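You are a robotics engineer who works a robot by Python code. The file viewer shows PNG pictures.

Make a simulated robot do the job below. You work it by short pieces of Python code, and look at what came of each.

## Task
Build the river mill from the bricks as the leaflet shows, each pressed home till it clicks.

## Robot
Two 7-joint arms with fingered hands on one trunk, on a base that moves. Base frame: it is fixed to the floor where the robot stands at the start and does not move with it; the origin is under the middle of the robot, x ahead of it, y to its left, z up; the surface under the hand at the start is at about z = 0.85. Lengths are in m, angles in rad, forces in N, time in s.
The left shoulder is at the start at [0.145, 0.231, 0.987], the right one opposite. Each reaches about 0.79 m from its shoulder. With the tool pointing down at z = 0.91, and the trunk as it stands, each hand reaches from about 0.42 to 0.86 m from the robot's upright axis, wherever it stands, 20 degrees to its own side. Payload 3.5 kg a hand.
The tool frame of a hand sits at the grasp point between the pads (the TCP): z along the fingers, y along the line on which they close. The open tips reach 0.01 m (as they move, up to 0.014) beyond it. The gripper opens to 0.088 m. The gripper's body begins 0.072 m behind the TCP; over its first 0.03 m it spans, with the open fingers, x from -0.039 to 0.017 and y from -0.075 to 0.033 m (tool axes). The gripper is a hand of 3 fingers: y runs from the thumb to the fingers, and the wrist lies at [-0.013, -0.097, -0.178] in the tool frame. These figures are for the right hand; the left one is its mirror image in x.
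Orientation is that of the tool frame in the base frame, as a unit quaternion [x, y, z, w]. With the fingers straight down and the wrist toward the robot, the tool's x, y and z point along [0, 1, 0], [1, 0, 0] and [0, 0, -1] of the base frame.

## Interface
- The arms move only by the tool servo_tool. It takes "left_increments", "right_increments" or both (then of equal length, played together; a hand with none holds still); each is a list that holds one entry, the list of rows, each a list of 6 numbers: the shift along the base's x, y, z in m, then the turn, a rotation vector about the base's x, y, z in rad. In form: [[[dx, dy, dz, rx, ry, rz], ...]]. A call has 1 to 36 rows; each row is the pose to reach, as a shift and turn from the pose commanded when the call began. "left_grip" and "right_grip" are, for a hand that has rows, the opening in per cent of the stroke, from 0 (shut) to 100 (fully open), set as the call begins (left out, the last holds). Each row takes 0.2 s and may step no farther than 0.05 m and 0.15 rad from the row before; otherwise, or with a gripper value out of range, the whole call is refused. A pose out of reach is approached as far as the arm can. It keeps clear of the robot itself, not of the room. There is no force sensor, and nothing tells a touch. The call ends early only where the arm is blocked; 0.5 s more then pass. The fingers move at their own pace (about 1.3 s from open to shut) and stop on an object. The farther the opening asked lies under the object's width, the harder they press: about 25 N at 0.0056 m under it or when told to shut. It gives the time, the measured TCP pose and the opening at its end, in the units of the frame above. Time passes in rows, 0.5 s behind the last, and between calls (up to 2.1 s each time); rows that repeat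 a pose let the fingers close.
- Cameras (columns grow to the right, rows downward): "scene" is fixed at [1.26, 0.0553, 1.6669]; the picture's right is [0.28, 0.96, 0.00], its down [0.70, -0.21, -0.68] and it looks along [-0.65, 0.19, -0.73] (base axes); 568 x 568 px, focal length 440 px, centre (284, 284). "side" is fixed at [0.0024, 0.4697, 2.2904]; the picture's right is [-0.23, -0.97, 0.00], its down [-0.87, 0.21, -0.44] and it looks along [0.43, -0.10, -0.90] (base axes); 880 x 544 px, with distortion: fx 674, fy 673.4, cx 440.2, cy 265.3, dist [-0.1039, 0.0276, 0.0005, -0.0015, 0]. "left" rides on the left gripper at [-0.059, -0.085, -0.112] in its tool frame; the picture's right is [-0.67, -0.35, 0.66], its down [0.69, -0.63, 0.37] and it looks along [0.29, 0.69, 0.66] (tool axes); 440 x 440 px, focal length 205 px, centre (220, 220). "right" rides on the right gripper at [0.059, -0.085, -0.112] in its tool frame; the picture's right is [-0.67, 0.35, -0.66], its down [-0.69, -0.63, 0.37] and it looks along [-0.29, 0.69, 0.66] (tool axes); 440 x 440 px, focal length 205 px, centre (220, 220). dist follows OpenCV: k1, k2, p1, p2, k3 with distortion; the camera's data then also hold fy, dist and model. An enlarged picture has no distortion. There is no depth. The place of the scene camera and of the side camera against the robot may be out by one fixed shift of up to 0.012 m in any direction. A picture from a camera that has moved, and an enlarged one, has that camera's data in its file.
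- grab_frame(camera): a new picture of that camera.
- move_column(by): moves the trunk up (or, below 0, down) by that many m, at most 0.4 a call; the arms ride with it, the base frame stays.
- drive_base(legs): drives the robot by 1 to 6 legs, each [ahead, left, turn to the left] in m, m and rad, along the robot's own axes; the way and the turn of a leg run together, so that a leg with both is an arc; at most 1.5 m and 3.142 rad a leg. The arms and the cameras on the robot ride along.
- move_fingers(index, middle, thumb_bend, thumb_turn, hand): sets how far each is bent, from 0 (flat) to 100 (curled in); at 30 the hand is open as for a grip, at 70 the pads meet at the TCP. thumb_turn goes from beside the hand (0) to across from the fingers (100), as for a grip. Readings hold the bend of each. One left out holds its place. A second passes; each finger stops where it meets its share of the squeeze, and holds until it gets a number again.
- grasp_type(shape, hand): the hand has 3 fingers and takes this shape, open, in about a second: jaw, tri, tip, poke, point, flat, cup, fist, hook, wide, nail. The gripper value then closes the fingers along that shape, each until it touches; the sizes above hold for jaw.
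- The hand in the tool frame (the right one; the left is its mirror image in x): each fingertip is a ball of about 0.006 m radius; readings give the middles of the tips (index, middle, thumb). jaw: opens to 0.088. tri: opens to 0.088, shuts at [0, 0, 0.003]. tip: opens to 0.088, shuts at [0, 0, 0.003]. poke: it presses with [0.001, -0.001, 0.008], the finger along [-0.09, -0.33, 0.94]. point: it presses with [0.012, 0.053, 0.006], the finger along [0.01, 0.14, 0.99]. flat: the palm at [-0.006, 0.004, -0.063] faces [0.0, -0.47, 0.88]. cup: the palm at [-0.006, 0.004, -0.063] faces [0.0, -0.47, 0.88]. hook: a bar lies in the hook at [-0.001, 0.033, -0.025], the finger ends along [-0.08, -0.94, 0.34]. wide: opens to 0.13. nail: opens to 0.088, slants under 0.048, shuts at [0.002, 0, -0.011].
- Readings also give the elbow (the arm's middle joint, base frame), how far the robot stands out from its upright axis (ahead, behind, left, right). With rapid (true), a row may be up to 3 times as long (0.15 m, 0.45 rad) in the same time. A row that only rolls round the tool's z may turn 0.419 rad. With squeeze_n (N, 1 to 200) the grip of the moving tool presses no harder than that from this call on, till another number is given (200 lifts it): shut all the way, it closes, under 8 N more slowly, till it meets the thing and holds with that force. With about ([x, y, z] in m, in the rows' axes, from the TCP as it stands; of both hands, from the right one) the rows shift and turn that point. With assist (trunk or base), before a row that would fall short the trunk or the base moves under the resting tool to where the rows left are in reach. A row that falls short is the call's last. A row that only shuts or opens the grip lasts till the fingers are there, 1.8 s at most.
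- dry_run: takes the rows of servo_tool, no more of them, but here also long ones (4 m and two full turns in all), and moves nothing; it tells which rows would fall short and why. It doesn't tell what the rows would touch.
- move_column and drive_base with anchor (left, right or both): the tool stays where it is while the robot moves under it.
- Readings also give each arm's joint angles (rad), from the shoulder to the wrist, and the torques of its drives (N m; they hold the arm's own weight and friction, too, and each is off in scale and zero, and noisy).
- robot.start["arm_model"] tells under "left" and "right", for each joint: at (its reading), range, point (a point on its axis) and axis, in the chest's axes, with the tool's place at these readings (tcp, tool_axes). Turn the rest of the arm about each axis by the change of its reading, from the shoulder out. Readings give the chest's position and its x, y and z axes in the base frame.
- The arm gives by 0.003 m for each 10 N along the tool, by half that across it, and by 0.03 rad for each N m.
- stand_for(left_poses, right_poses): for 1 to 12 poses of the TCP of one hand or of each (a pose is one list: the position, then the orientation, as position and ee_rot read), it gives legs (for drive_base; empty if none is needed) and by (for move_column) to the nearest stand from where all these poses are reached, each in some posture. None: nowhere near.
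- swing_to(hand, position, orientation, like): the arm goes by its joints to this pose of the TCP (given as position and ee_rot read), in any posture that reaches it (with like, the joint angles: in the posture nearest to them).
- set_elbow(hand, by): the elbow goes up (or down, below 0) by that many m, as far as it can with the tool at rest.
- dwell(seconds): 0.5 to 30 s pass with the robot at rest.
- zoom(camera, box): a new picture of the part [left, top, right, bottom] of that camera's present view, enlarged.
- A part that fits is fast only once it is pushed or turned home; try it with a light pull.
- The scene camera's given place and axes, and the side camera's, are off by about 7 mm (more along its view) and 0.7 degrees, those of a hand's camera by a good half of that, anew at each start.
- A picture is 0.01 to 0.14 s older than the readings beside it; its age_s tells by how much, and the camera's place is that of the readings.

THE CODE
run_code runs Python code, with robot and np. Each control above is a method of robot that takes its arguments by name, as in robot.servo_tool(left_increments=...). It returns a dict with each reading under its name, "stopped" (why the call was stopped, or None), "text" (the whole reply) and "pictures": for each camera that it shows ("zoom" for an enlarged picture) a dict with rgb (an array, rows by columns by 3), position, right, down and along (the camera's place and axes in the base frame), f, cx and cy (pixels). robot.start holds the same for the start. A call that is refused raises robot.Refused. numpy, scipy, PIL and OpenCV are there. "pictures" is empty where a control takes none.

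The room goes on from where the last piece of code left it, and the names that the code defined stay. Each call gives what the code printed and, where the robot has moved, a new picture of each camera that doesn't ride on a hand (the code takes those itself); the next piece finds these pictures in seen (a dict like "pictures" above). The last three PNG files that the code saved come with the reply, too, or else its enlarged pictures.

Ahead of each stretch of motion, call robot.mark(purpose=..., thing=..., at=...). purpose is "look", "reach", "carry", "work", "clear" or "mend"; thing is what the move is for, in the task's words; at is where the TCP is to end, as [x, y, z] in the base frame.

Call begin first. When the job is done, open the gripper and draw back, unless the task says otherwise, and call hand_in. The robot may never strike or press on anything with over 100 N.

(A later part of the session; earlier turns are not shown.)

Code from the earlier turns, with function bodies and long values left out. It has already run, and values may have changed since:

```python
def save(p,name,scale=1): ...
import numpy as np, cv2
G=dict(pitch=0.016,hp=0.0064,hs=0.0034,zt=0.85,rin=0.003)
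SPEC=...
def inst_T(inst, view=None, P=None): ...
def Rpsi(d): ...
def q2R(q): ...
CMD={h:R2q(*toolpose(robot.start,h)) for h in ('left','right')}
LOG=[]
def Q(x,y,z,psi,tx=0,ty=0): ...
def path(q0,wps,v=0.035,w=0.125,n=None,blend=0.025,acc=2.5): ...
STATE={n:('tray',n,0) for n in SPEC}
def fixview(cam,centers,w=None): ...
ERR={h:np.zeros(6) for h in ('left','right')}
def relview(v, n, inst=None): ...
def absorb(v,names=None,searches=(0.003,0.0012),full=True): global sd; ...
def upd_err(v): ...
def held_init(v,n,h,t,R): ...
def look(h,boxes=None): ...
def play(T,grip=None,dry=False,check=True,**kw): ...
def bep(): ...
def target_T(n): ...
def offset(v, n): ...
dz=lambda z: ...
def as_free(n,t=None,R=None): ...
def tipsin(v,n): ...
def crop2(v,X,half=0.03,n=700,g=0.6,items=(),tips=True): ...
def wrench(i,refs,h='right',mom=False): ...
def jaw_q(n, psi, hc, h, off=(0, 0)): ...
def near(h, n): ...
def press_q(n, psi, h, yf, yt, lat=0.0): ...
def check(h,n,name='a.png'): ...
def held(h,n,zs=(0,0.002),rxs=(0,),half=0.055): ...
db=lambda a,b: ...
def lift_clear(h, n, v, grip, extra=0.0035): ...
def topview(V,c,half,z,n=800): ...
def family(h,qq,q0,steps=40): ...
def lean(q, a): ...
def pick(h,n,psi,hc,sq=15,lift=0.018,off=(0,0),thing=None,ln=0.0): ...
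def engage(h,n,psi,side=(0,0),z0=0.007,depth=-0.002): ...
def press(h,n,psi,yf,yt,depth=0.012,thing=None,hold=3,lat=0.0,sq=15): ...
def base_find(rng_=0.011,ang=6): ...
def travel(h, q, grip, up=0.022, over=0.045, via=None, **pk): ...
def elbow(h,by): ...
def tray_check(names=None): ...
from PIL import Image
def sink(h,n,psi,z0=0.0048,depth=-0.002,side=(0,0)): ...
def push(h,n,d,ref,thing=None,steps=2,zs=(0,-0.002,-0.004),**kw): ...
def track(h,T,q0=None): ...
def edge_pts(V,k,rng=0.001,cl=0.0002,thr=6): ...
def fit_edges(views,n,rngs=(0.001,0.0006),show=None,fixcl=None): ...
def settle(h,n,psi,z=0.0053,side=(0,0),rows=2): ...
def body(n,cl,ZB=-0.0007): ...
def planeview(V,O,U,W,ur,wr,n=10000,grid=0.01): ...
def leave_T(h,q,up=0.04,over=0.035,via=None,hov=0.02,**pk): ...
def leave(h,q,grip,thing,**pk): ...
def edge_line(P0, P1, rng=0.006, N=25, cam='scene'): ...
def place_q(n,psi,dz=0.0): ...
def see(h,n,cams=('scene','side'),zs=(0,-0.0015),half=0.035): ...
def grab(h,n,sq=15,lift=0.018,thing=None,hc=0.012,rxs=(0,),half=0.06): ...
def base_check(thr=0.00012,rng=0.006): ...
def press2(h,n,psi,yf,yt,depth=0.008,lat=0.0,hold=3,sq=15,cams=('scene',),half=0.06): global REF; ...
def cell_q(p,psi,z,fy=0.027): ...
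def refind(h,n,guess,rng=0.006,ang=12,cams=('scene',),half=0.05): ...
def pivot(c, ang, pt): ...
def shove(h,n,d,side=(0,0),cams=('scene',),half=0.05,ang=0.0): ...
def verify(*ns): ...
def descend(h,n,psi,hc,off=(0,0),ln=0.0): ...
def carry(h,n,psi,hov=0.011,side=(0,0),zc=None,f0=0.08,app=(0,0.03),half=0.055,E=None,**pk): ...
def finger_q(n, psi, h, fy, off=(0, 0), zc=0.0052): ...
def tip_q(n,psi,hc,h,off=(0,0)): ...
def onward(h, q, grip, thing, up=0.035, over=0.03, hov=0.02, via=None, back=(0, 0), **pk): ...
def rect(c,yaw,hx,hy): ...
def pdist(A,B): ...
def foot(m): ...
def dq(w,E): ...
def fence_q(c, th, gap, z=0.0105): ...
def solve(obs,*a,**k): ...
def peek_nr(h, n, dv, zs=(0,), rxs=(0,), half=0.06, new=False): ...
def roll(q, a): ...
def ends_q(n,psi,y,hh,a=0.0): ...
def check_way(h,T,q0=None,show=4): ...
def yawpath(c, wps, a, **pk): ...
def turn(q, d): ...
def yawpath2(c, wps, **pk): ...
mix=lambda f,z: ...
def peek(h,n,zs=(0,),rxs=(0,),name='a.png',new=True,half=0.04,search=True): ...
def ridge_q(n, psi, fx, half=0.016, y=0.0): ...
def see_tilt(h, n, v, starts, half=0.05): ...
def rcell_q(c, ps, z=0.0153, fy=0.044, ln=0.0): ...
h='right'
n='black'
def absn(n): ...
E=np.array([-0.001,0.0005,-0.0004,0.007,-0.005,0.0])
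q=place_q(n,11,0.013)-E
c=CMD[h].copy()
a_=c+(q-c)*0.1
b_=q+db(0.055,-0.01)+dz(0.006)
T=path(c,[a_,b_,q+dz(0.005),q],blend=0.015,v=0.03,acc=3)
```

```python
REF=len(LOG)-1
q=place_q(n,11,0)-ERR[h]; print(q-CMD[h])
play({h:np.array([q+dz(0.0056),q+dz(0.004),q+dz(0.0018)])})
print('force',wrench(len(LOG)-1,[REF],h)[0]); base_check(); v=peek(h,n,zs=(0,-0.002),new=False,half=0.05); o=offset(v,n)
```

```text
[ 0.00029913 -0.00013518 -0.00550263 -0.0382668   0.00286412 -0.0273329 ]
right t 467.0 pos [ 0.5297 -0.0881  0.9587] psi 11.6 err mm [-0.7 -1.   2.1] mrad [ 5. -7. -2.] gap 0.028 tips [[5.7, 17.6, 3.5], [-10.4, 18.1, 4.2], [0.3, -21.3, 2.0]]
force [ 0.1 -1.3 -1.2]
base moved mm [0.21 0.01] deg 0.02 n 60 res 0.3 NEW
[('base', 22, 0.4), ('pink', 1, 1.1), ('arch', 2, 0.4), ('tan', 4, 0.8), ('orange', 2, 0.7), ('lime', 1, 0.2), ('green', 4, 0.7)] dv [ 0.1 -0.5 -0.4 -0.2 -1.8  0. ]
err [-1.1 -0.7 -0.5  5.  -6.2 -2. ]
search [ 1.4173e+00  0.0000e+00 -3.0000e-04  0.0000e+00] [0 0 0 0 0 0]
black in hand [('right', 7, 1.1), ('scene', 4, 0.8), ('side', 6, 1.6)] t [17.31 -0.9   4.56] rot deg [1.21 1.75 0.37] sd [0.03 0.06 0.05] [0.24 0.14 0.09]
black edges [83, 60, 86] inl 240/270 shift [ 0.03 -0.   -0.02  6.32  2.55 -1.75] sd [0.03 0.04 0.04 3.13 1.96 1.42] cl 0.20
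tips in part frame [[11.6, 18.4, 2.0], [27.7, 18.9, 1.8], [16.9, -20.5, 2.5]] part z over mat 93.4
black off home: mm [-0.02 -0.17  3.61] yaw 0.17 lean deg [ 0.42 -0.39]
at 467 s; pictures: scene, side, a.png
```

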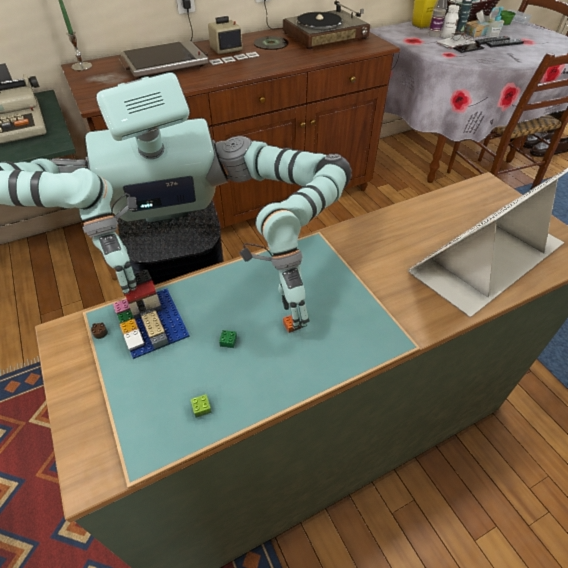

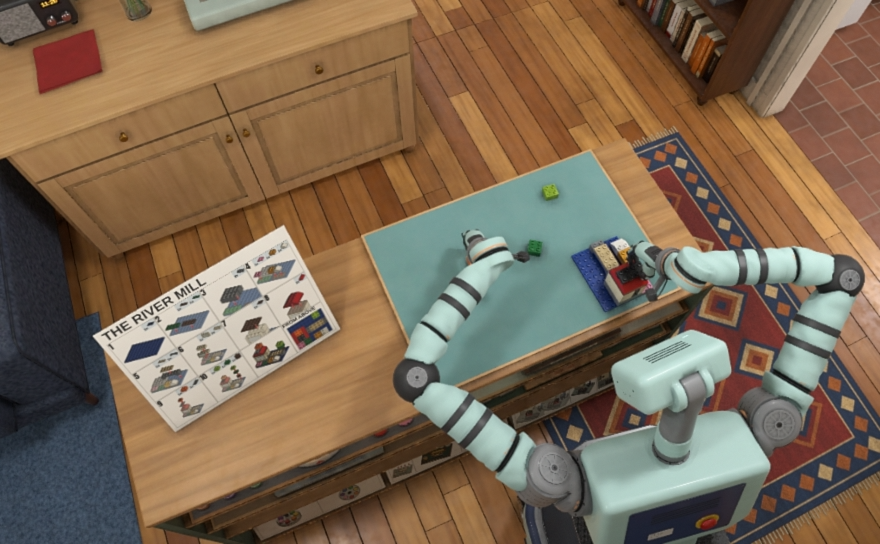

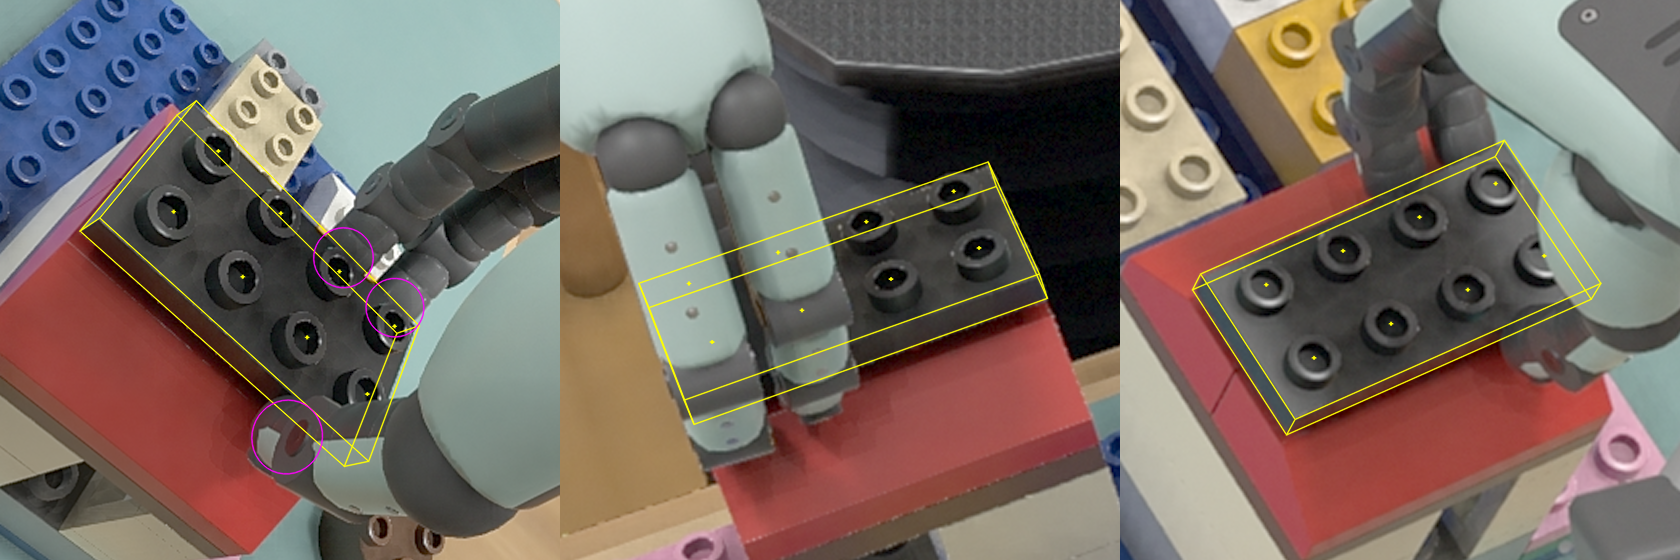

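```python
def thumb_q(n,psi,ty=-0.0275,zc=0.0032):
    # thumb tip in the part's middle stud cell; pose at first touch with the part at home
    t,R=target_T(n); top=t+[0,0,SPEC[n][2]*G['hp']+G['hs']+zc]
    return Q(*(top-Rpsi(psi)@[0,ty,0.0025]),psi)
q=thumb_q(n,11.4)-ERR[h]; c=CMD[h].copy(); hov=q+dz(0.0125); print(q-c)
up=c.copy(); up[2]=hov[2]+0.002
robot.mark(purpose='work',thing='black 2x4 plate',at=[float(x) for x in (q+dz(-0.009))[:3]])
T=np.array([c+dz(0.0005),c+dz(0.002),c+(up-c)*0.55,up+(hov-up)*0.15,up+(hov-up)*0.6,hov])
play({h:T},{h:48},squeeze_n=15); REF=len(LOG)-1
base_check(); t,R=target_T(n); as_free(n,t+[0,0,0.0035],R); v,o=see(h,n,cams=('scene','side'),zs=(0,0.001),half=0.05); upd_err(v)
```

```text
[ 0.02325986  0.02202293  0.00832109  0.02131497  0.02737883 -0.00249883]
right t 469.5 pos [ 0.5539 -0.0666  0.9777] psi 11.2 err mm [ 0.3 -1.6  0.3] mrad [ 5. -9. -7.] gap 0.0409 tips [[5.4, 26.7, 2.9], [-10.1, 28.1, 4.2], [-1.3, -28.1, 1.9]]
base moved mm [-0. -0.] deg 0.00 n 58 res 0.3 same
[('base', 22, 0.6), ('amber', 2, 0.7), ('white', 2, 0.2), ('arch', 2, 0.7), ('tan', 6, 0.4), ('orange', 3, 1.3), ('lime', 4, 0.4), ('green', 4, 1.0), ('round', 4, 1.0)] dv [-0.3  0.8  0.8 -2.3 -2.1 -1. ]
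err [-0.5 -1.4 -1.3  4.2 -8.6 -6.8]
score 1.19 [('right', 5, 1.5), ('scene', 4, 1.0), ('side', 4, 1.6)]
black edges [91, 68, 66] inl 228/256 shift [-0.01  0.02  0.01 -1.51  5.35  0.25] sd [0.03 0.03 0.04 1.69 3.16 1.04] cl 0.29
black off home: mm [-0.06 -0.12  3.65] yaw 0.03 lean deg [-0.12 -0.65]
tips in part frame [[4.2, -55.3, 21.9], [-11.3, -56.6, 20.8], [-2.1, -0.4, 23.0]] part z over mat 93.4
at 469 s; pictures: scene, side, a.png
```

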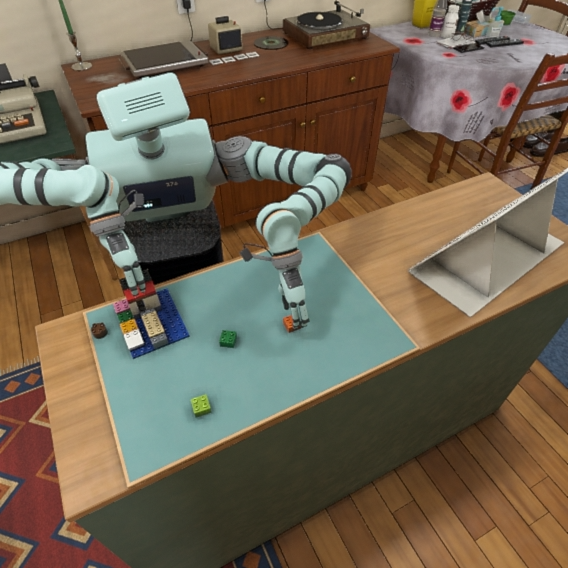

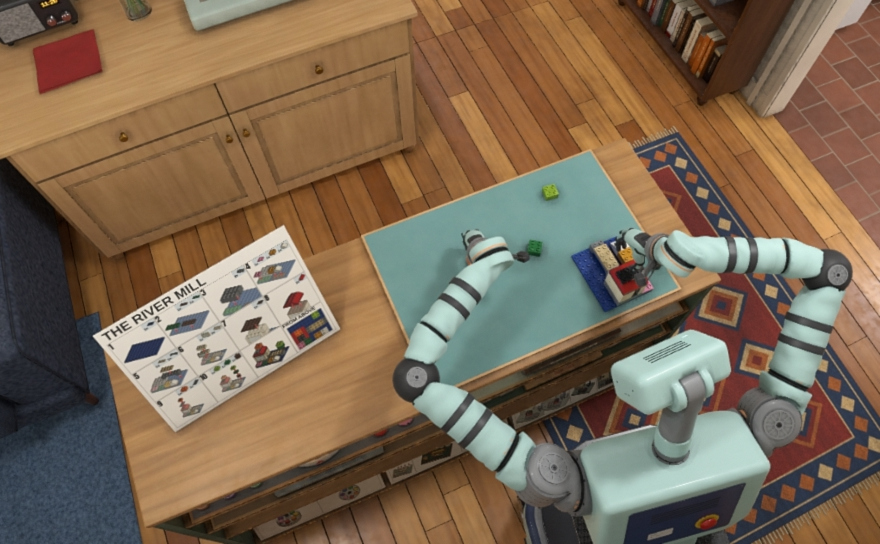

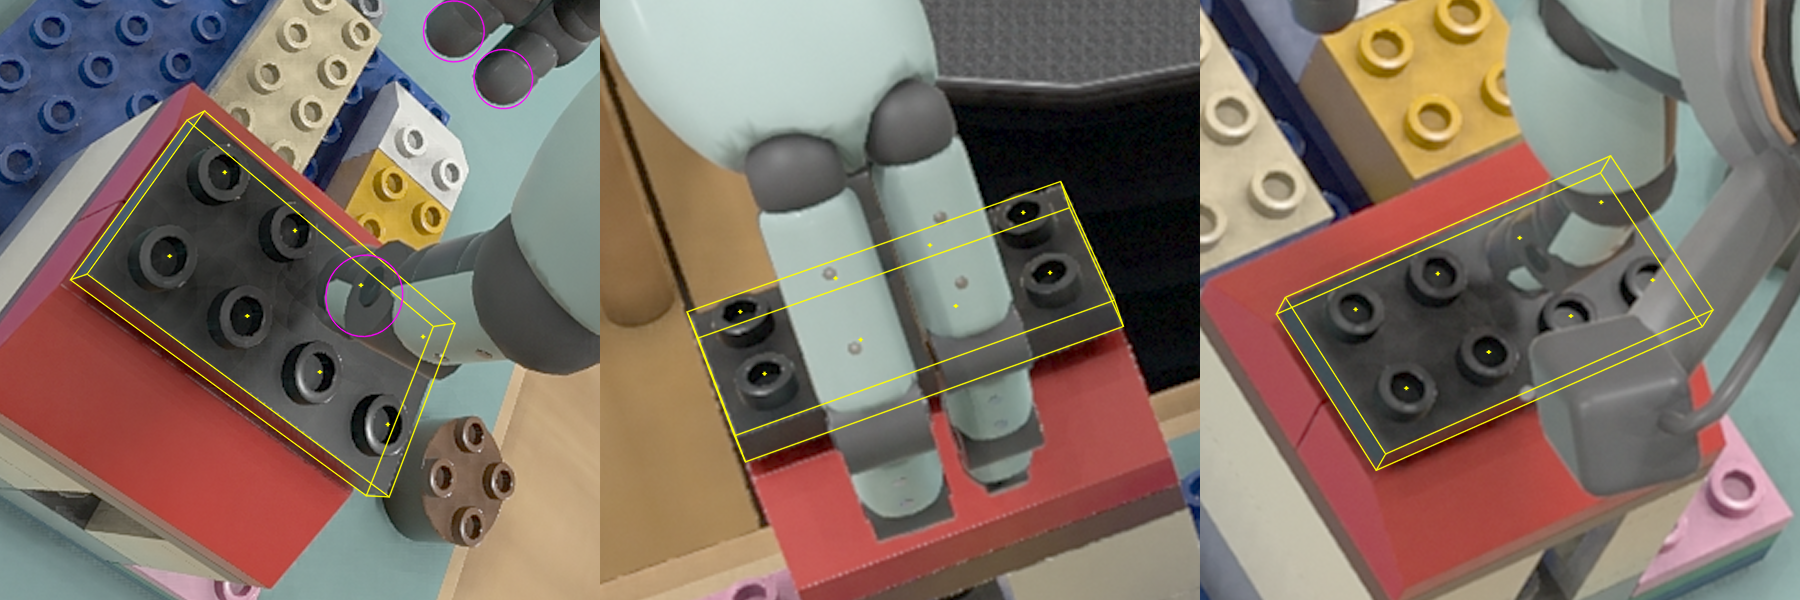

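```python
q=thumb_q(n,11.4,ty=-0.028)-ERR[h]+db(0,0.0007)
play({h:np.array([q+dz(0.007),q+dz(0.002),q+dz(-0.0035),q+dz(-0.009)])})
print('force',wrench(len(LOG)-1,[REF],h)[0]); base_check(); t,R=target_T(n); as_free(n,t,R); v,o=see(h,n,cams=('scene','side'),zs=(0,0.001,0.002,0.003),half=0.05)
```

```text
right t 470.7 pos [ 0.5514 -0.0629  0.9645] psi 11.8 err mm [-1.4  0.3  9.2] mrad [ 6.  6. -0.] gap 0.0427 tips [[5.4, 26.7, 2.9], [-10.1, 28.1, 4.2], [-1.3, -28.1, 1.9]]
force [ -1.4  -2.  -20.2]
base moved mm [0.01 0.01] deg -0.00 n 59 res 0.3 same
[('base', 21, 0.6), ('amber', 2, 0.4), ('white', 2, 0.4), ('arch', 2, 0.6), ('tan', 6, 0.5), ('orange', 3, 1.7), ('lime', 4, 0.7), ('green', 4, 1.0), ('round', 4, 0.7)] dv [-0.6  1.   0.1 -1.4 -2.9 -1.5]
err [-2.   0.1  7.8  5.4  6.   0.5]
score 0.67 [('right', 4, 1.5), ('scene', 3, 0.6), ('side', 4, 1.5)]
black edges [89, 59, 66] inl 197/243 shift [-0.17  0.02  0.09 -0.6  19.82  2.66] sd [0.04 0.04 0.06 1.97 3.81 1.22] cl 0.20
black off home: mm [-0.17 -0.05  1.9 ] yaw 0.22 lean deg [-5.73  0.09]
tips in part frame [[7.7, -54.4, 5.1], [-7.8, -55.7, 3.6], [1.0, -0.1, 12.3]] part z over mat 91.6
at 471 s; pictures: scene, side, a.png
```

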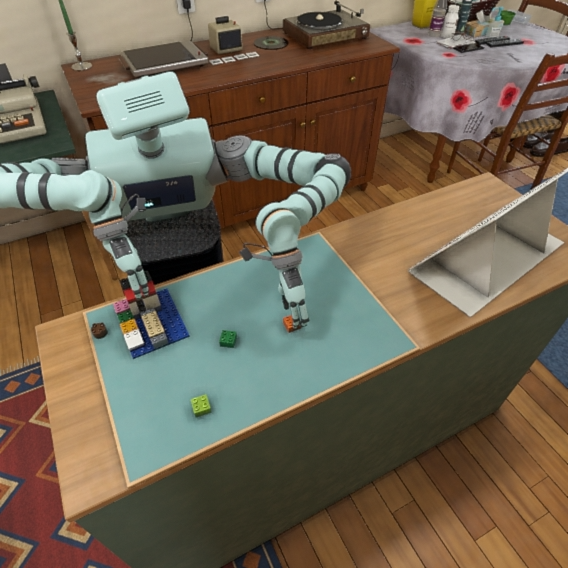

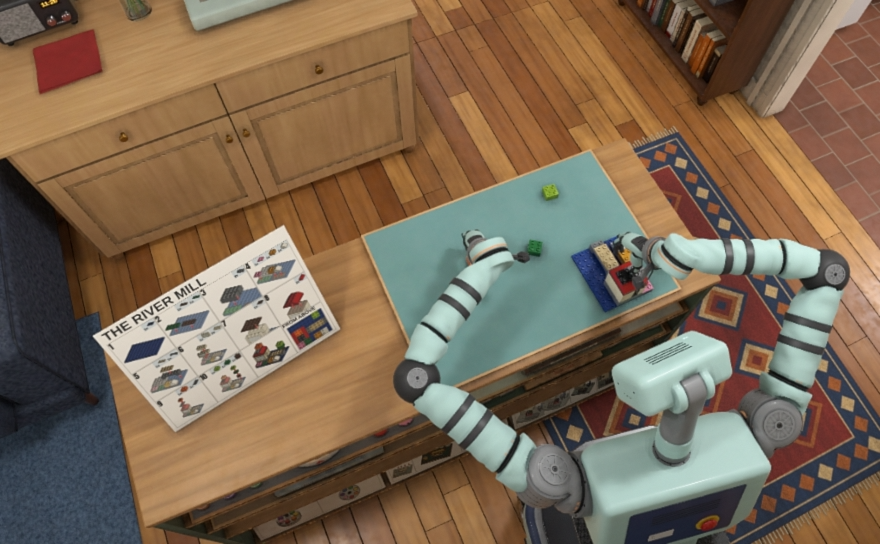

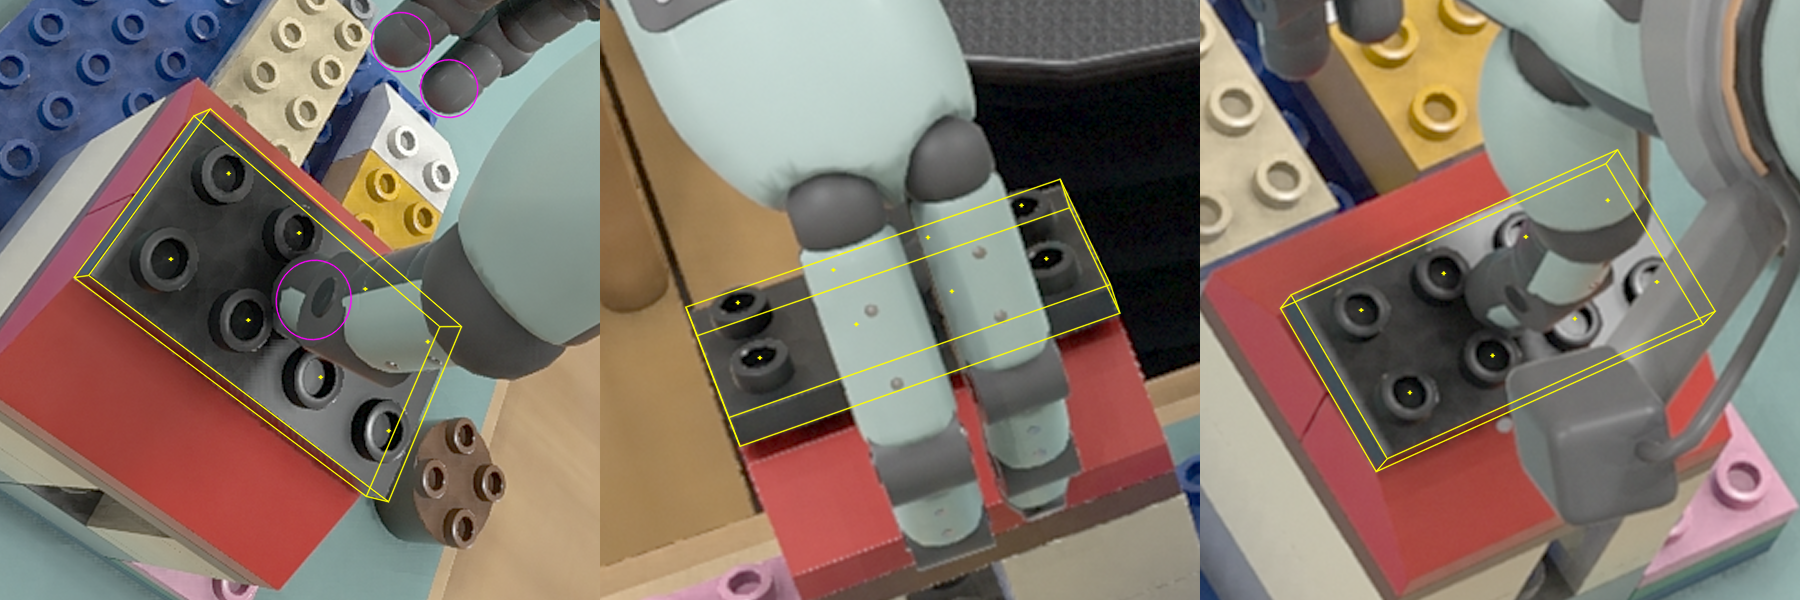

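```python
c=CMD[h].copy(); q=c+dz(-0.0045)+db(0.002,0)
play({h:np.array([c+(q-c)*0.55,q])})
print('force',wrench(len(LOG)-1,[REF],h)[0]); base_check(); t,R=target_T(n); as_free(n,t,R); v,o=see(h,n,cams=('scene','side'),zs=(0,0.001,0.002),half=0.05)
```

```text
right t 471.6 pos [ 0.5547 -0.0619  0.9626] psi 11.9 err mm [-0.1  0.9 11.8] mrad [5. 9. 1.] gap 0.0435 tips [[5.4, 26.7, 2.9], [-10.1, 28.1, 4.2], [-1.3, -28.3, 2.9]]
force [ -3.6  -3.3 -27. ]
base moved mm [-0.01  0.03] deg -0.01 n 59 res 0.3 same
[('base', 23, 0.7), ('amber', 2, 0.5), ('white', 2, 0.3), ('arch', 2, 0.7), ('tan', 6, 0.4), ('orange', 3, 0.9), ('lime', 4, 0.3), ('green', 4, 0.8), ('round', 4, 0.8)] dv [ 1.7  0.1  0.8 -1.2 -0.8 -0.3]
err [-1.9  0.2 11.   6.4 11.9  0.9]
score 1.15 [('right', 5, 0.9), ('scene', 3, 0.6), ('side', 3, 1.2)]
black edges [98, 64, 65] inl 237/254 shift [-0.02  0.02  0.03 -0.74  1.15 -0.18] sd [0.04 0.03 0.06 1.8  3.46 1.09] cl 0.31
black off home: mm [-0.08 -0.04 -0.14] yaw -0.02 lean deg [-0.43  0.08]
tips in part frame [[8.1, -55.7, 10.7], [-7.4, -57.1, 9.2], [1.1, -0.7, 12.1]] part z over mat 89.6
at 472 s; pictures: scene, side, a.png
```

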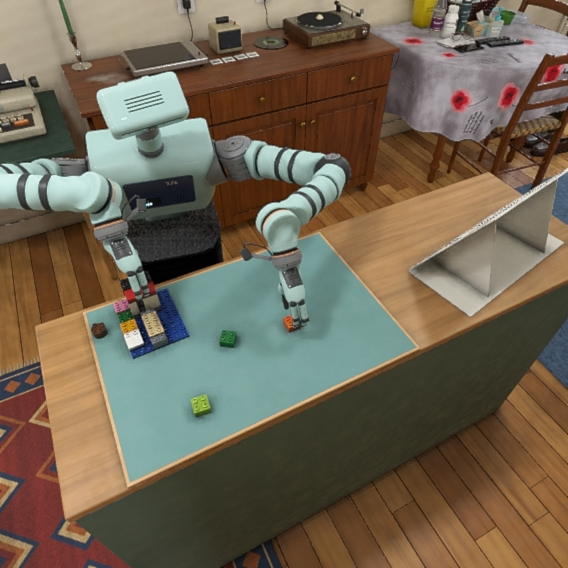

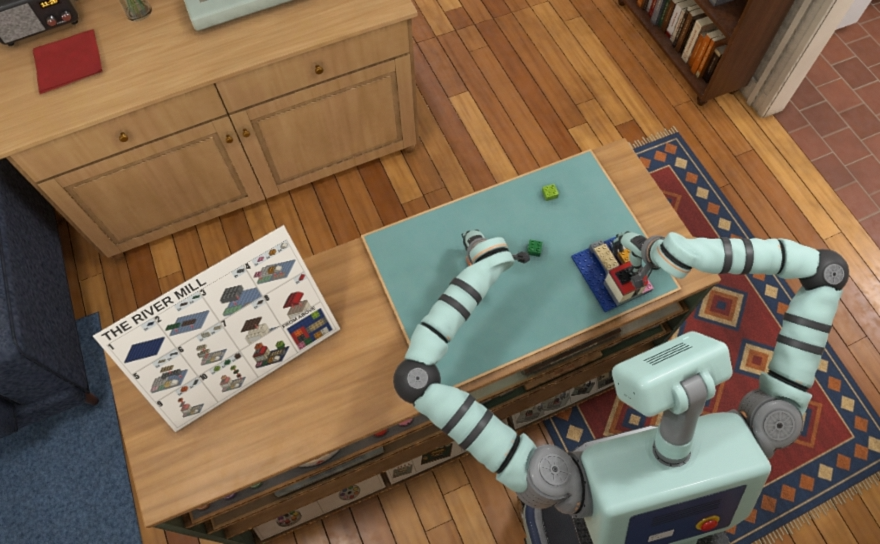

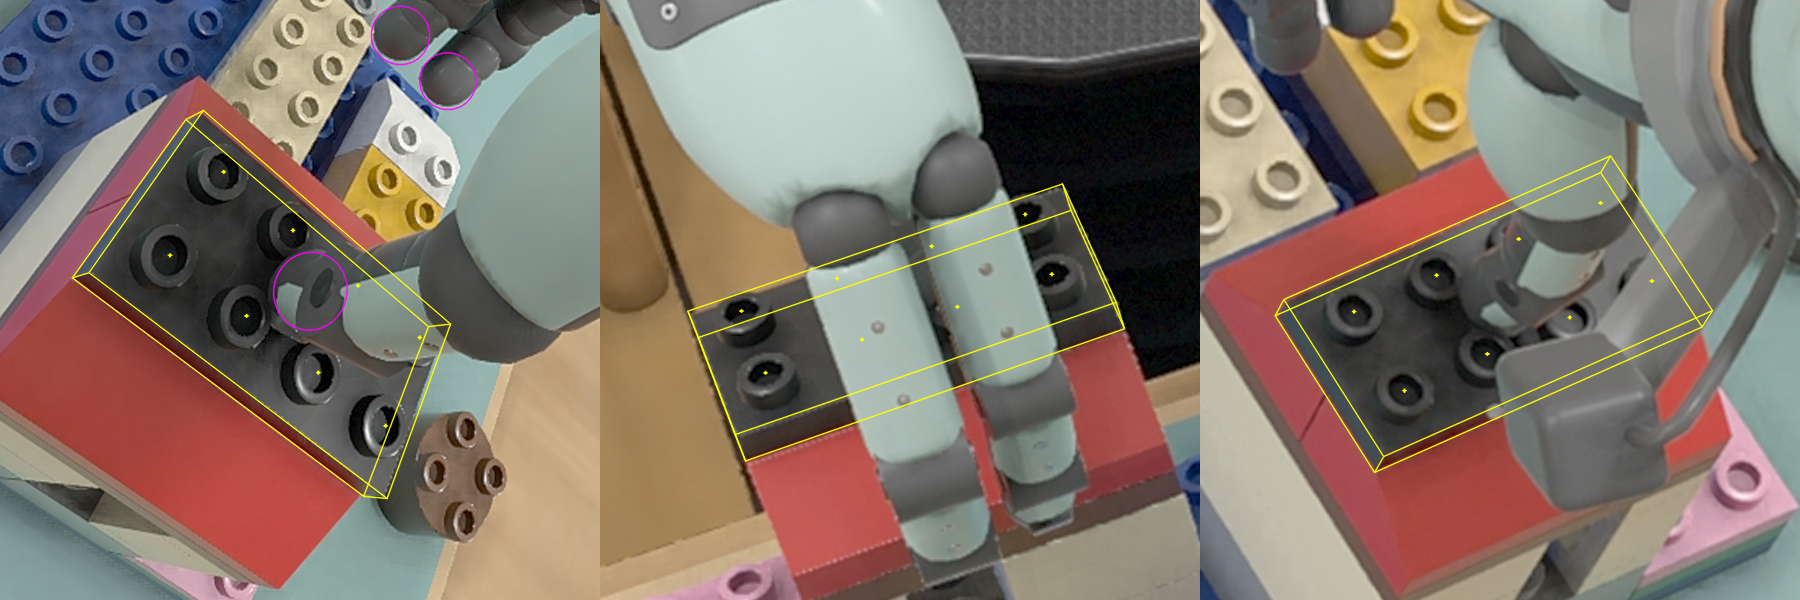

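```python
STATE['black']=('on','black',bep())
def round_q(psi,hc):
    t,R=inst_T(STATE['round']); return Q(*(t+[0,0,hc+0.003]+Rpsi(psi)@[0.0015,0,0]),psi)
ER=np.array([-0.0012,0.0003,-0.0005,0.007,-0.006,0.0]); qR=round_q(-25,0.013)-ER; c0=CMD['right'].copy(); c=c0+db(-0.002,0)
m=c+(qR-c)*0.75; m[2]=c[2]+0.028
T=path(c,[c+dz(0.032),m,qR+dz(0.06),qR+dz(0.022)],blend=0.015,v=0.03); T=np.vstack([c0+db(-0.0012,0)+dz(0.007),c+dz(0.016),T[np.argmax(T[:,2]>c[2]+0.022):]]); check_way('right',T)
tb,Rb=inst_T(STATE['base'])
for q_ in T:
    R_=q2R(q_); f=lambda p:(((q_[:3]+R_@p)-tb)@Rb*1e3).round(0); print(f([0,-0.028,0.009]),f([0.059,-0.085,-0.112]))
```

```text
rows 12 elbow min 1.129 margin (np.float64(0.45), np.int64(1))
   0 [ 0.55 -0.06  0.96 -0.    0.01  0.21] [ 2.41  1.09 -1.56  1.94 -2.07  1.47 -2.34] [ 0.36 -0.36  1.14]
   4 [ 0.56 -0.1   0.98 -0.01  0.01  0.  ] [ 2.48  1.14 -1.6   1.92 -2.09  1.61 -2.29] [ 0.35 -0.37  1.16]
   8 [ 0.57 -0.17  0.94 -0.01  0.01 -0.4 ] [ 2.47  1.2  -1.74  1.96 -2.24  1.76 -2.04] [ 0.34 -0.39  1.15]
   11 [ 0.57 -0.17  0.9  -0.01  0.01 -0.44] [ 2.38  1.19 -1.76  2.01 -2.32  1.71 -1.91] [ 0.35 -0.39  1.13]
[-46.   2.  91.] [-103.   61.  213.]
[-47.   2. 100.] [-103.   61.  222.]
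[-47.   1. 110.] [-103.   61.  231.]
[-47. -11. 116.] [-98.  53. 237.]
[-47. -28. 115.] [-90.  42. 236.]
[-47. -44. 114.] [-82.  30. 235.]
[-46. -61. 113.] [-72.  17. 234.]
[-45. -75. 100.] [-64.   5. 221.]
[-44. -88.  77.] [-56.  -6. 198.]
[-43. -93.  51.] [-53. -11. 172.]
[-43. -93.  35.] [-53. -11. 156.]
[-43. -93.  30.] [-53. -11. 150.]
at 472 s; pictures: none, as the robot has not moved
```

```python
robot.mark(purpose='reach',thing='round brown brick',at=[float(x) for x in qR[:3]])
play({'right':T}); verify('black')
v=near('right','round'); im1=np.array(Image.open('a.png'))
v=near('left','orange'); im2=np.array(Image.open('a.png')); save(np.vstack([im1,im2]),'a.png')
```

```text
right t 474.6 pos [ 0.5717 -0.1731  0.8973] psi -25.4 err mm [-1.9 -0.6  1.1] mrad [  5. -10.  -7.] gap 0.0418 tips [[5.4, 26.7, 2.9], [-10.1, 28.1, 4.2], [-0.1, -27.3, 2.3]]
base moved mm [-0.39  0.38] deg -0.27 n 67 res 0.3 NEW
black seat: z -0.12 +- 0.05 lean [ 0.22 -0.42] res [0.6 0.4 0.6 0.5 0.3 0.7 0.8 1.2 0.6 0.7 1. ]
[('base', 3, 0.7), ('amber', 4, 0.4), ('white', 2, 0.8), ('arch', 2, 0.5), ('tan', 7, 0.5)] dv [ 0.4 -0.1  0.8  0.6 -0.2  1.7]
err [-2.2  0.  -0.4  7.2 -7.4 -4.7]
round coarse [1.1911e+00 0.0000e+00 3.0000e-04 0.0000e+00] [('right', 4, np.float64(0.4)), ('scene', 3, np.float64(0.5))] [ 0.5717 -0.1733 -0.1582]
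moved [-0.1  0.2  0.2]
tips in part frame [[26.7, -1.5, 35.2], [23.7, -16.7, 33.9], [-26.7, 8.3, 35.7]] part z over mat 0.0
[('green', 1, 0.0)] dv [-0.3  0.3 -0.3  0.3  0.3  0. ]
err [ 0.5 -2.9 -2.5  7.2 -1.   2.1]
orange coarse [ 7.585e-01  0.000e+00 -6.000e-04 -1.750e-02] [('left', 3, np.float64(0.3)), ('scene', 2, np.float64(6.4))] [0.6731 0.2437 0.1396]
moved [ 0.2 -0.8  0.8]
tips in part frame [[27.3, -6.0, 36.0], [27.1, 8.0, 35.4], [-27.6, -2.4, 35.6]] part z over mat 0.0
at 475 s; pictures: scene, side, a.png
```

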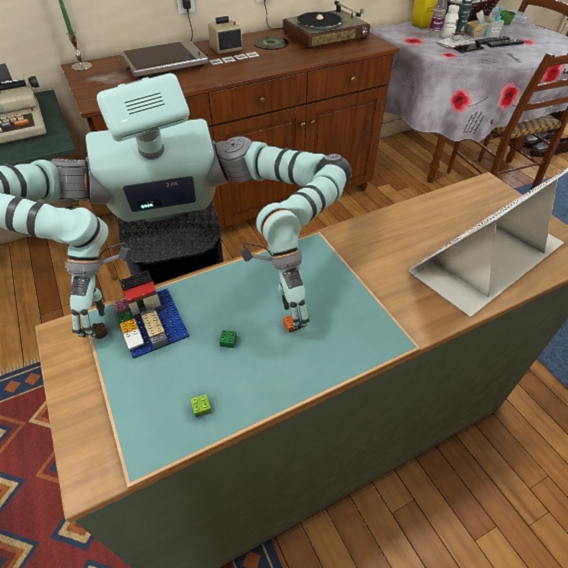

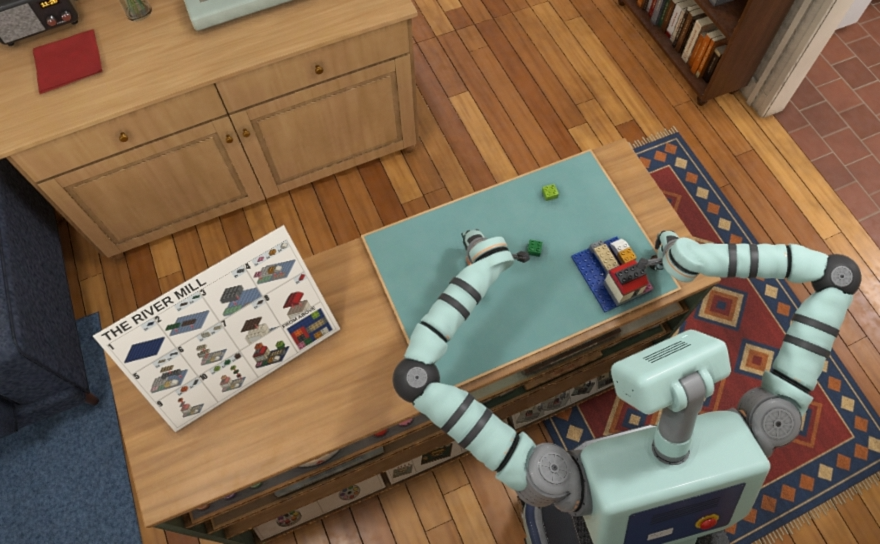

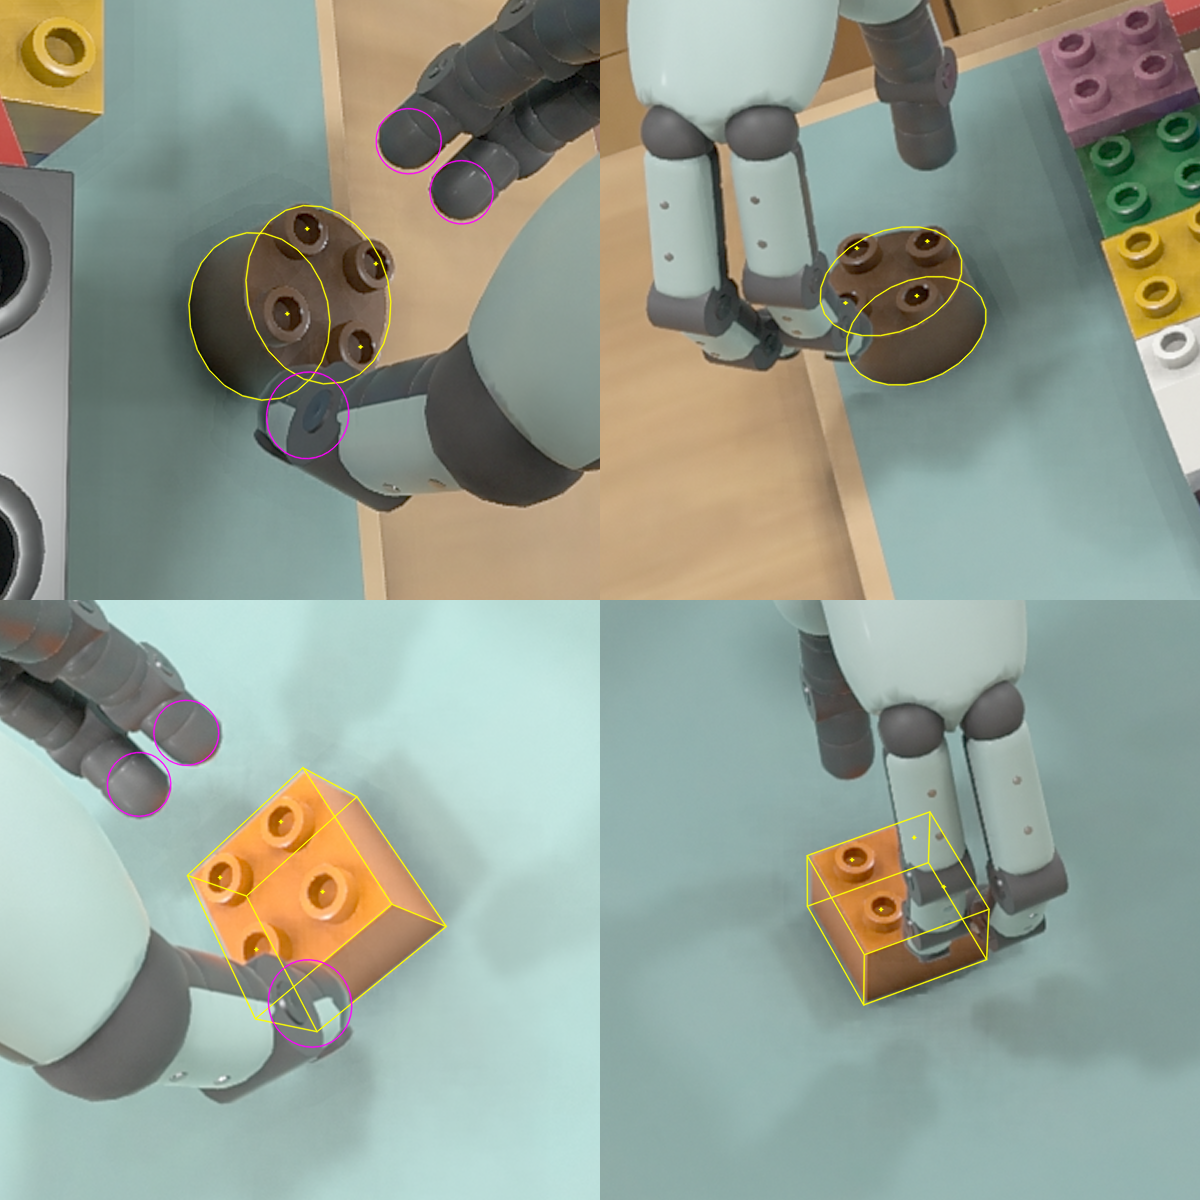

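```python
def down(h,q):
    c=CMD[h].copy(); m=q.copy(); m[2]=q[2]+0.7*(c[2]-q[2]); return path(c,[m,q],n=3,blend=0)
robot.mark(purpose='reach',thing='orange brick',at=[float(x) for x in jaw_q('orange',8,0.011,'left')[:3]])
play({'left':down('left',jaw_q('orange',8,0.0108,'left')-ERR['left']),'right':down('right',round_q(-25,0.0133)-ERR['right'])})
ims=[]
for hh,nn in (('left','orange'),('right','round')):
    v=look(hh); absorb(v,[m for m in absn('') if m in STATE]+[nn] if nn not in absn('') else absn(''),full=False); print('err',(upd_err(v)*1e3).round(1)); tipsin(v,nn)
    t,R=inst_T(STATE[nn]); V=fixview('scene',[t+[0,0,0.04]]); ims.append(np.hstack([crop2(v,t+[0,0,0.01],0.05,560,items=[STATE[nn]]),crop2(V,t+[0,0,0.04],0.11,560,items=[STATE[nn]])]))
save(np.vstack(ims),'a.png')
```

```text
left t 475.6 pos [0.6714 0.2467 0.8739] psi 8.0 err mm [-1.4  1.1 -1.1] mrad [ 0. -0.  3.] gap 0.0404 tips [[-4.4, 27.1, 2.5], [9.6, 26.9, 3.2], [-0.7, -27.8, 2.9]]
right t 475.6 pos [ 0.5734 -0.172   0.8751] psi -24.7 err mm [-1.1 -0.   0.6] mrad [ 4. -7. -0.] gap 0.0418 tips [[5.4, 26.7, 2.9], [-10.1, 28.1, 4.2], [-0.1, -27.3, 2.3]]
[('orange', 4, 0.3)] dv [-0.4 -1.   0.2 -0.4 -0.  -0.1]
err [ 0.  -2.  -1.6  0.8 -0.7  2.4]
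tips in part frame [[26.8, -4.4, 13.1], [26.6, 9.6, 12.4], [-28.1, -0.7, 12.8]] part z over mat 0.0
[('base', 3, 0.4), ('amber', 3, 0.3), ('white', 2, 1.0), ('arch', 2, 0.5), ('tan', 6, 0.7), ('round', 3, 0.6)] dv [-0.1 -0.8  0.  -0.9 -1.5  1.1]
err [-2.3  0.5 -0.7  5.7 -7.1  0.4]
tips in part frame [[27.5, -0.1, 13.2], [24.7, -15.4, 11.9], [-26.0, 9.2, 13.8]] part z over mat 0.0
at 476 s; pictures: scene, side, a.png
```

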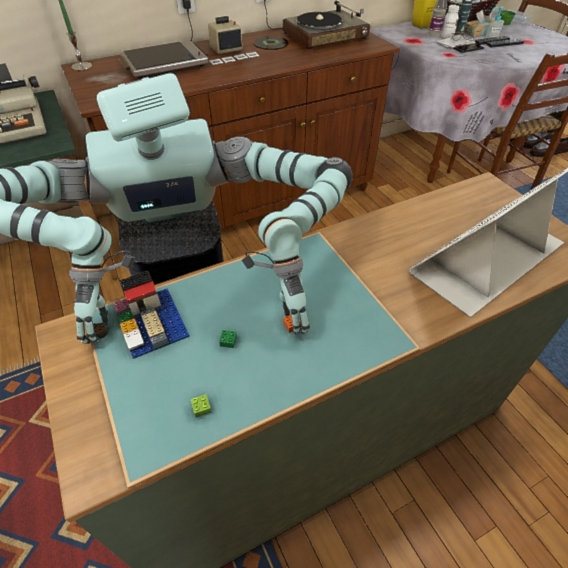

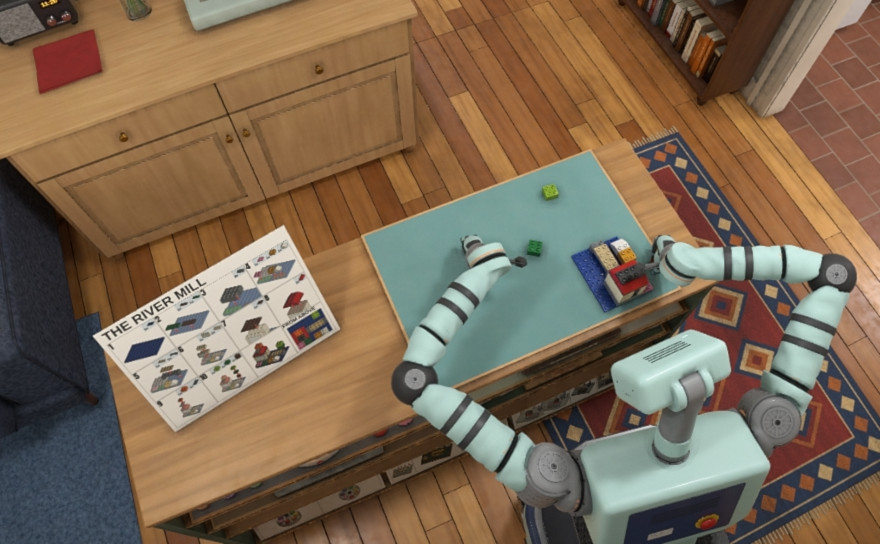

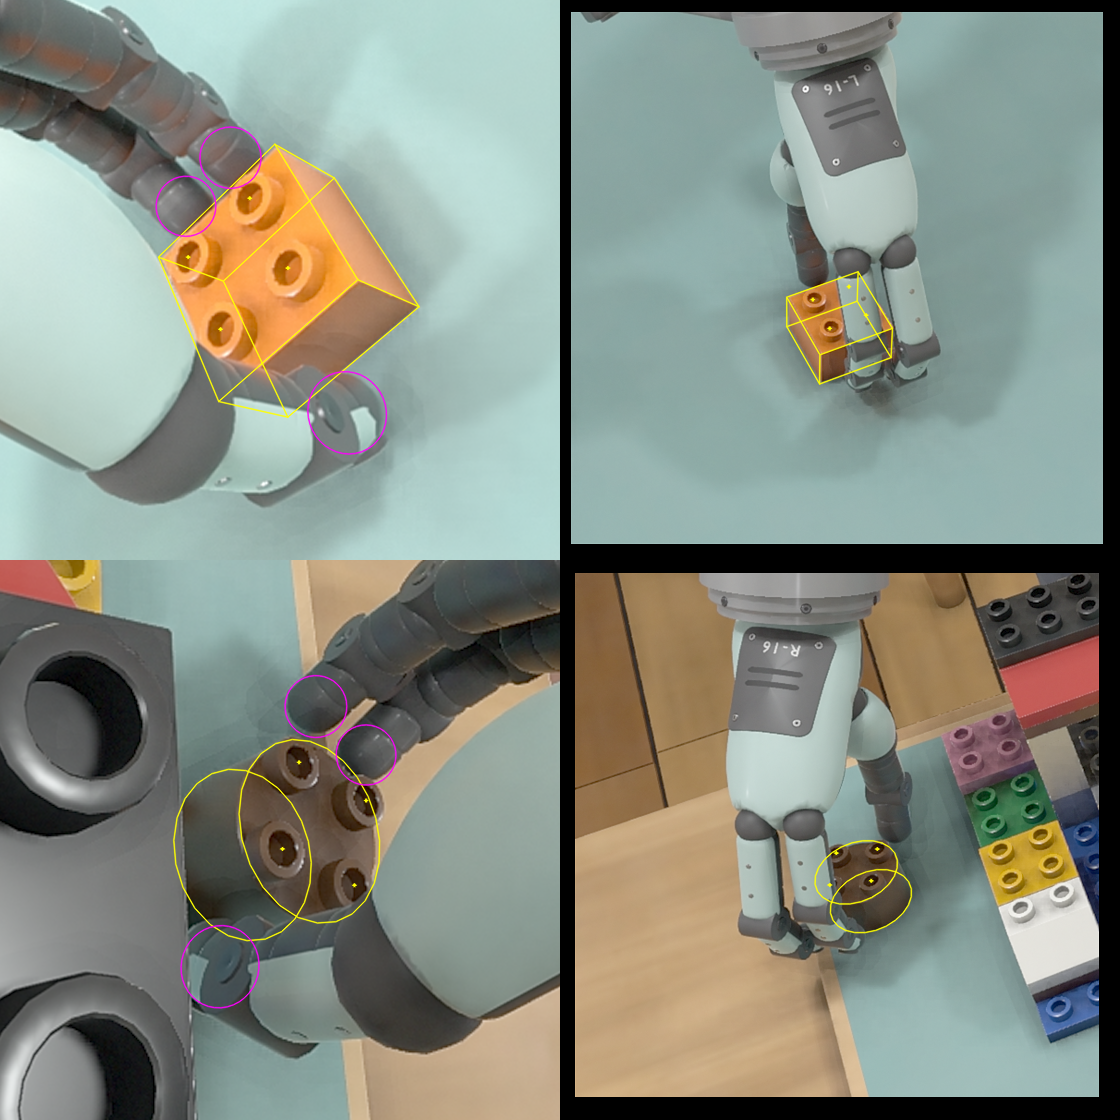

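```python
play({hh:CMD[hh][None].copy() for hh in ('left','right')},{'left':0,'right':0},squeeze_n=15)
for hh,nn in (('left','orange'),('right','round')):
    v=look(hh); absorb(v,[m for m in absn(nn) if m not in('orange','round')],full=False); t,R=relview(v,nn); held_init(v,nn,hh,t,R)
robot.mark(purpose='carry',thing='orange brick',at=[float(x) for x in target_T('orange')[0]+[0,0,0.015]])
play({hh:path(CMD[hh],[CMD[hh]+dz(0.02)],n=3) for hh in ('left','right')})
CAMS=('scene',); ims=[]
for hh,nn in (('left','orange'),('right','round')):
    v=peek(hh,nn,zs=(0,0.002,0.005,0.02),half=0.045,new=False); ims.append(np.array(Image.open('a.png')))
save(np.vstack(ims),'a.png')
```

```text
left t 477.1 pos [0.6716 0.2466 0.8737] psi 8.0 err mm [-1.2  1.  -1.3] mrad [ 0. -0.  3.] gap 0.0272 tips [[-5.1, 19.6, 3.3], [8.2, 20.0, 3.1], [-0.4, -19.4, 2.2]]
right t 477.1 pos [ 0.5736 -0.172   0.875 ] psi -24.7 err mm [-0.9 -0.   0.5] mrad [ 4. -7. -0.] gap 0.0267 tips [[5.9, 18.4, 2.5], [-9.5, 18.4, 2.7], [0.7, -19.2, 2.1]]
[] dv [0. 0. 0. 0. 0. 0.]
[('base', 3, 0.5), ('amber', 3, 0.4), ('white', 2, 1.0), ('arch', 2, 0.6), ('tan', 6, 0.7)] dv [-0.2 -0.9  0.1 -0.9 -1.6  1. ]
left t 478.1 pos [0.6729 0.2437 0.8927] psi 8.0 err mm [ 0.1 -1.9 -2.3] mrad [ 0. -0.  3.] gap 0.027 tips [[-5.1, 19.6, 3.3], [8.2, 20.0, 3.1], [-0.4, -19.4, 2.2]]
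right t 478.1 pos [ 0.5753 -0.1722  0.8958] psi -24.7 err mm [ 0.8 -0.2  1.3] mrad [ 4. -7. -0.] gap 0.0248 tips [[5.9, 18.4, 2.5], [-9.8, 17.4, 3.9], [1.3, -20.2, 2.8]]
[] dv [0. 0. 0. 0. 0. 0.]
err [-0.3 -0.9 -1.7  0.7 -0.9  3.4]
search [0.5595 0.0027 0.0021 0.    ] [0.    0.    0.002 0.    0.    0.   ]
orange in hand [('left', 3, 0.0)] t [ 0.42  0.35 14.99] rot deg [ 0.36  0.17 -0.96] sd [0.57 0.89 0.88] [0.71 0.61 0.26]
orange edges [59, 33] inl 90/105 shift [-0.11 -0.12 -0.26 -1.28 -6.82 -0.45] sd [0.06 0.09 0.08 4.05 3.87 2.66] cl 0.20
tips in part frame [[19.2, -5.7, 11.5], [19.9, 7.6, 11.7], [-19.7, -0.3, 12.5]] part z over mat 20.9
[('base', 2, 0.5), ('amber', 4, 0.5), ('white', 2, 0.7), ('arch', 2, 0.5), ('tan', 7, 0.5)] dv [ 0.2  0.  -0.4  1.  -1.  -1.1]
err [-1.   0.6 -0.3  6.  -6.4 -0.5]
search [ 8.805e-01  0.000e+00 -6.000e-04  0.000e+00] [0 0 0 0 0 0]
round in hand [('right', 3, 0.5), ('scene', 2, 0.6)] t [-2.2   0.08 16.07] rot deg [ 0.49  0.43 -0.35] sd [0.22 0.17 0.08] [0.39 0.55 0.23]
tips in part frame [[19.8, 2.9, 13.7], [14.5, -12.0, 12.4], [-18.6, 9.1, 13.1]] part z over mat 20.4
at 478 s; pictures: scene, side, a.png
```

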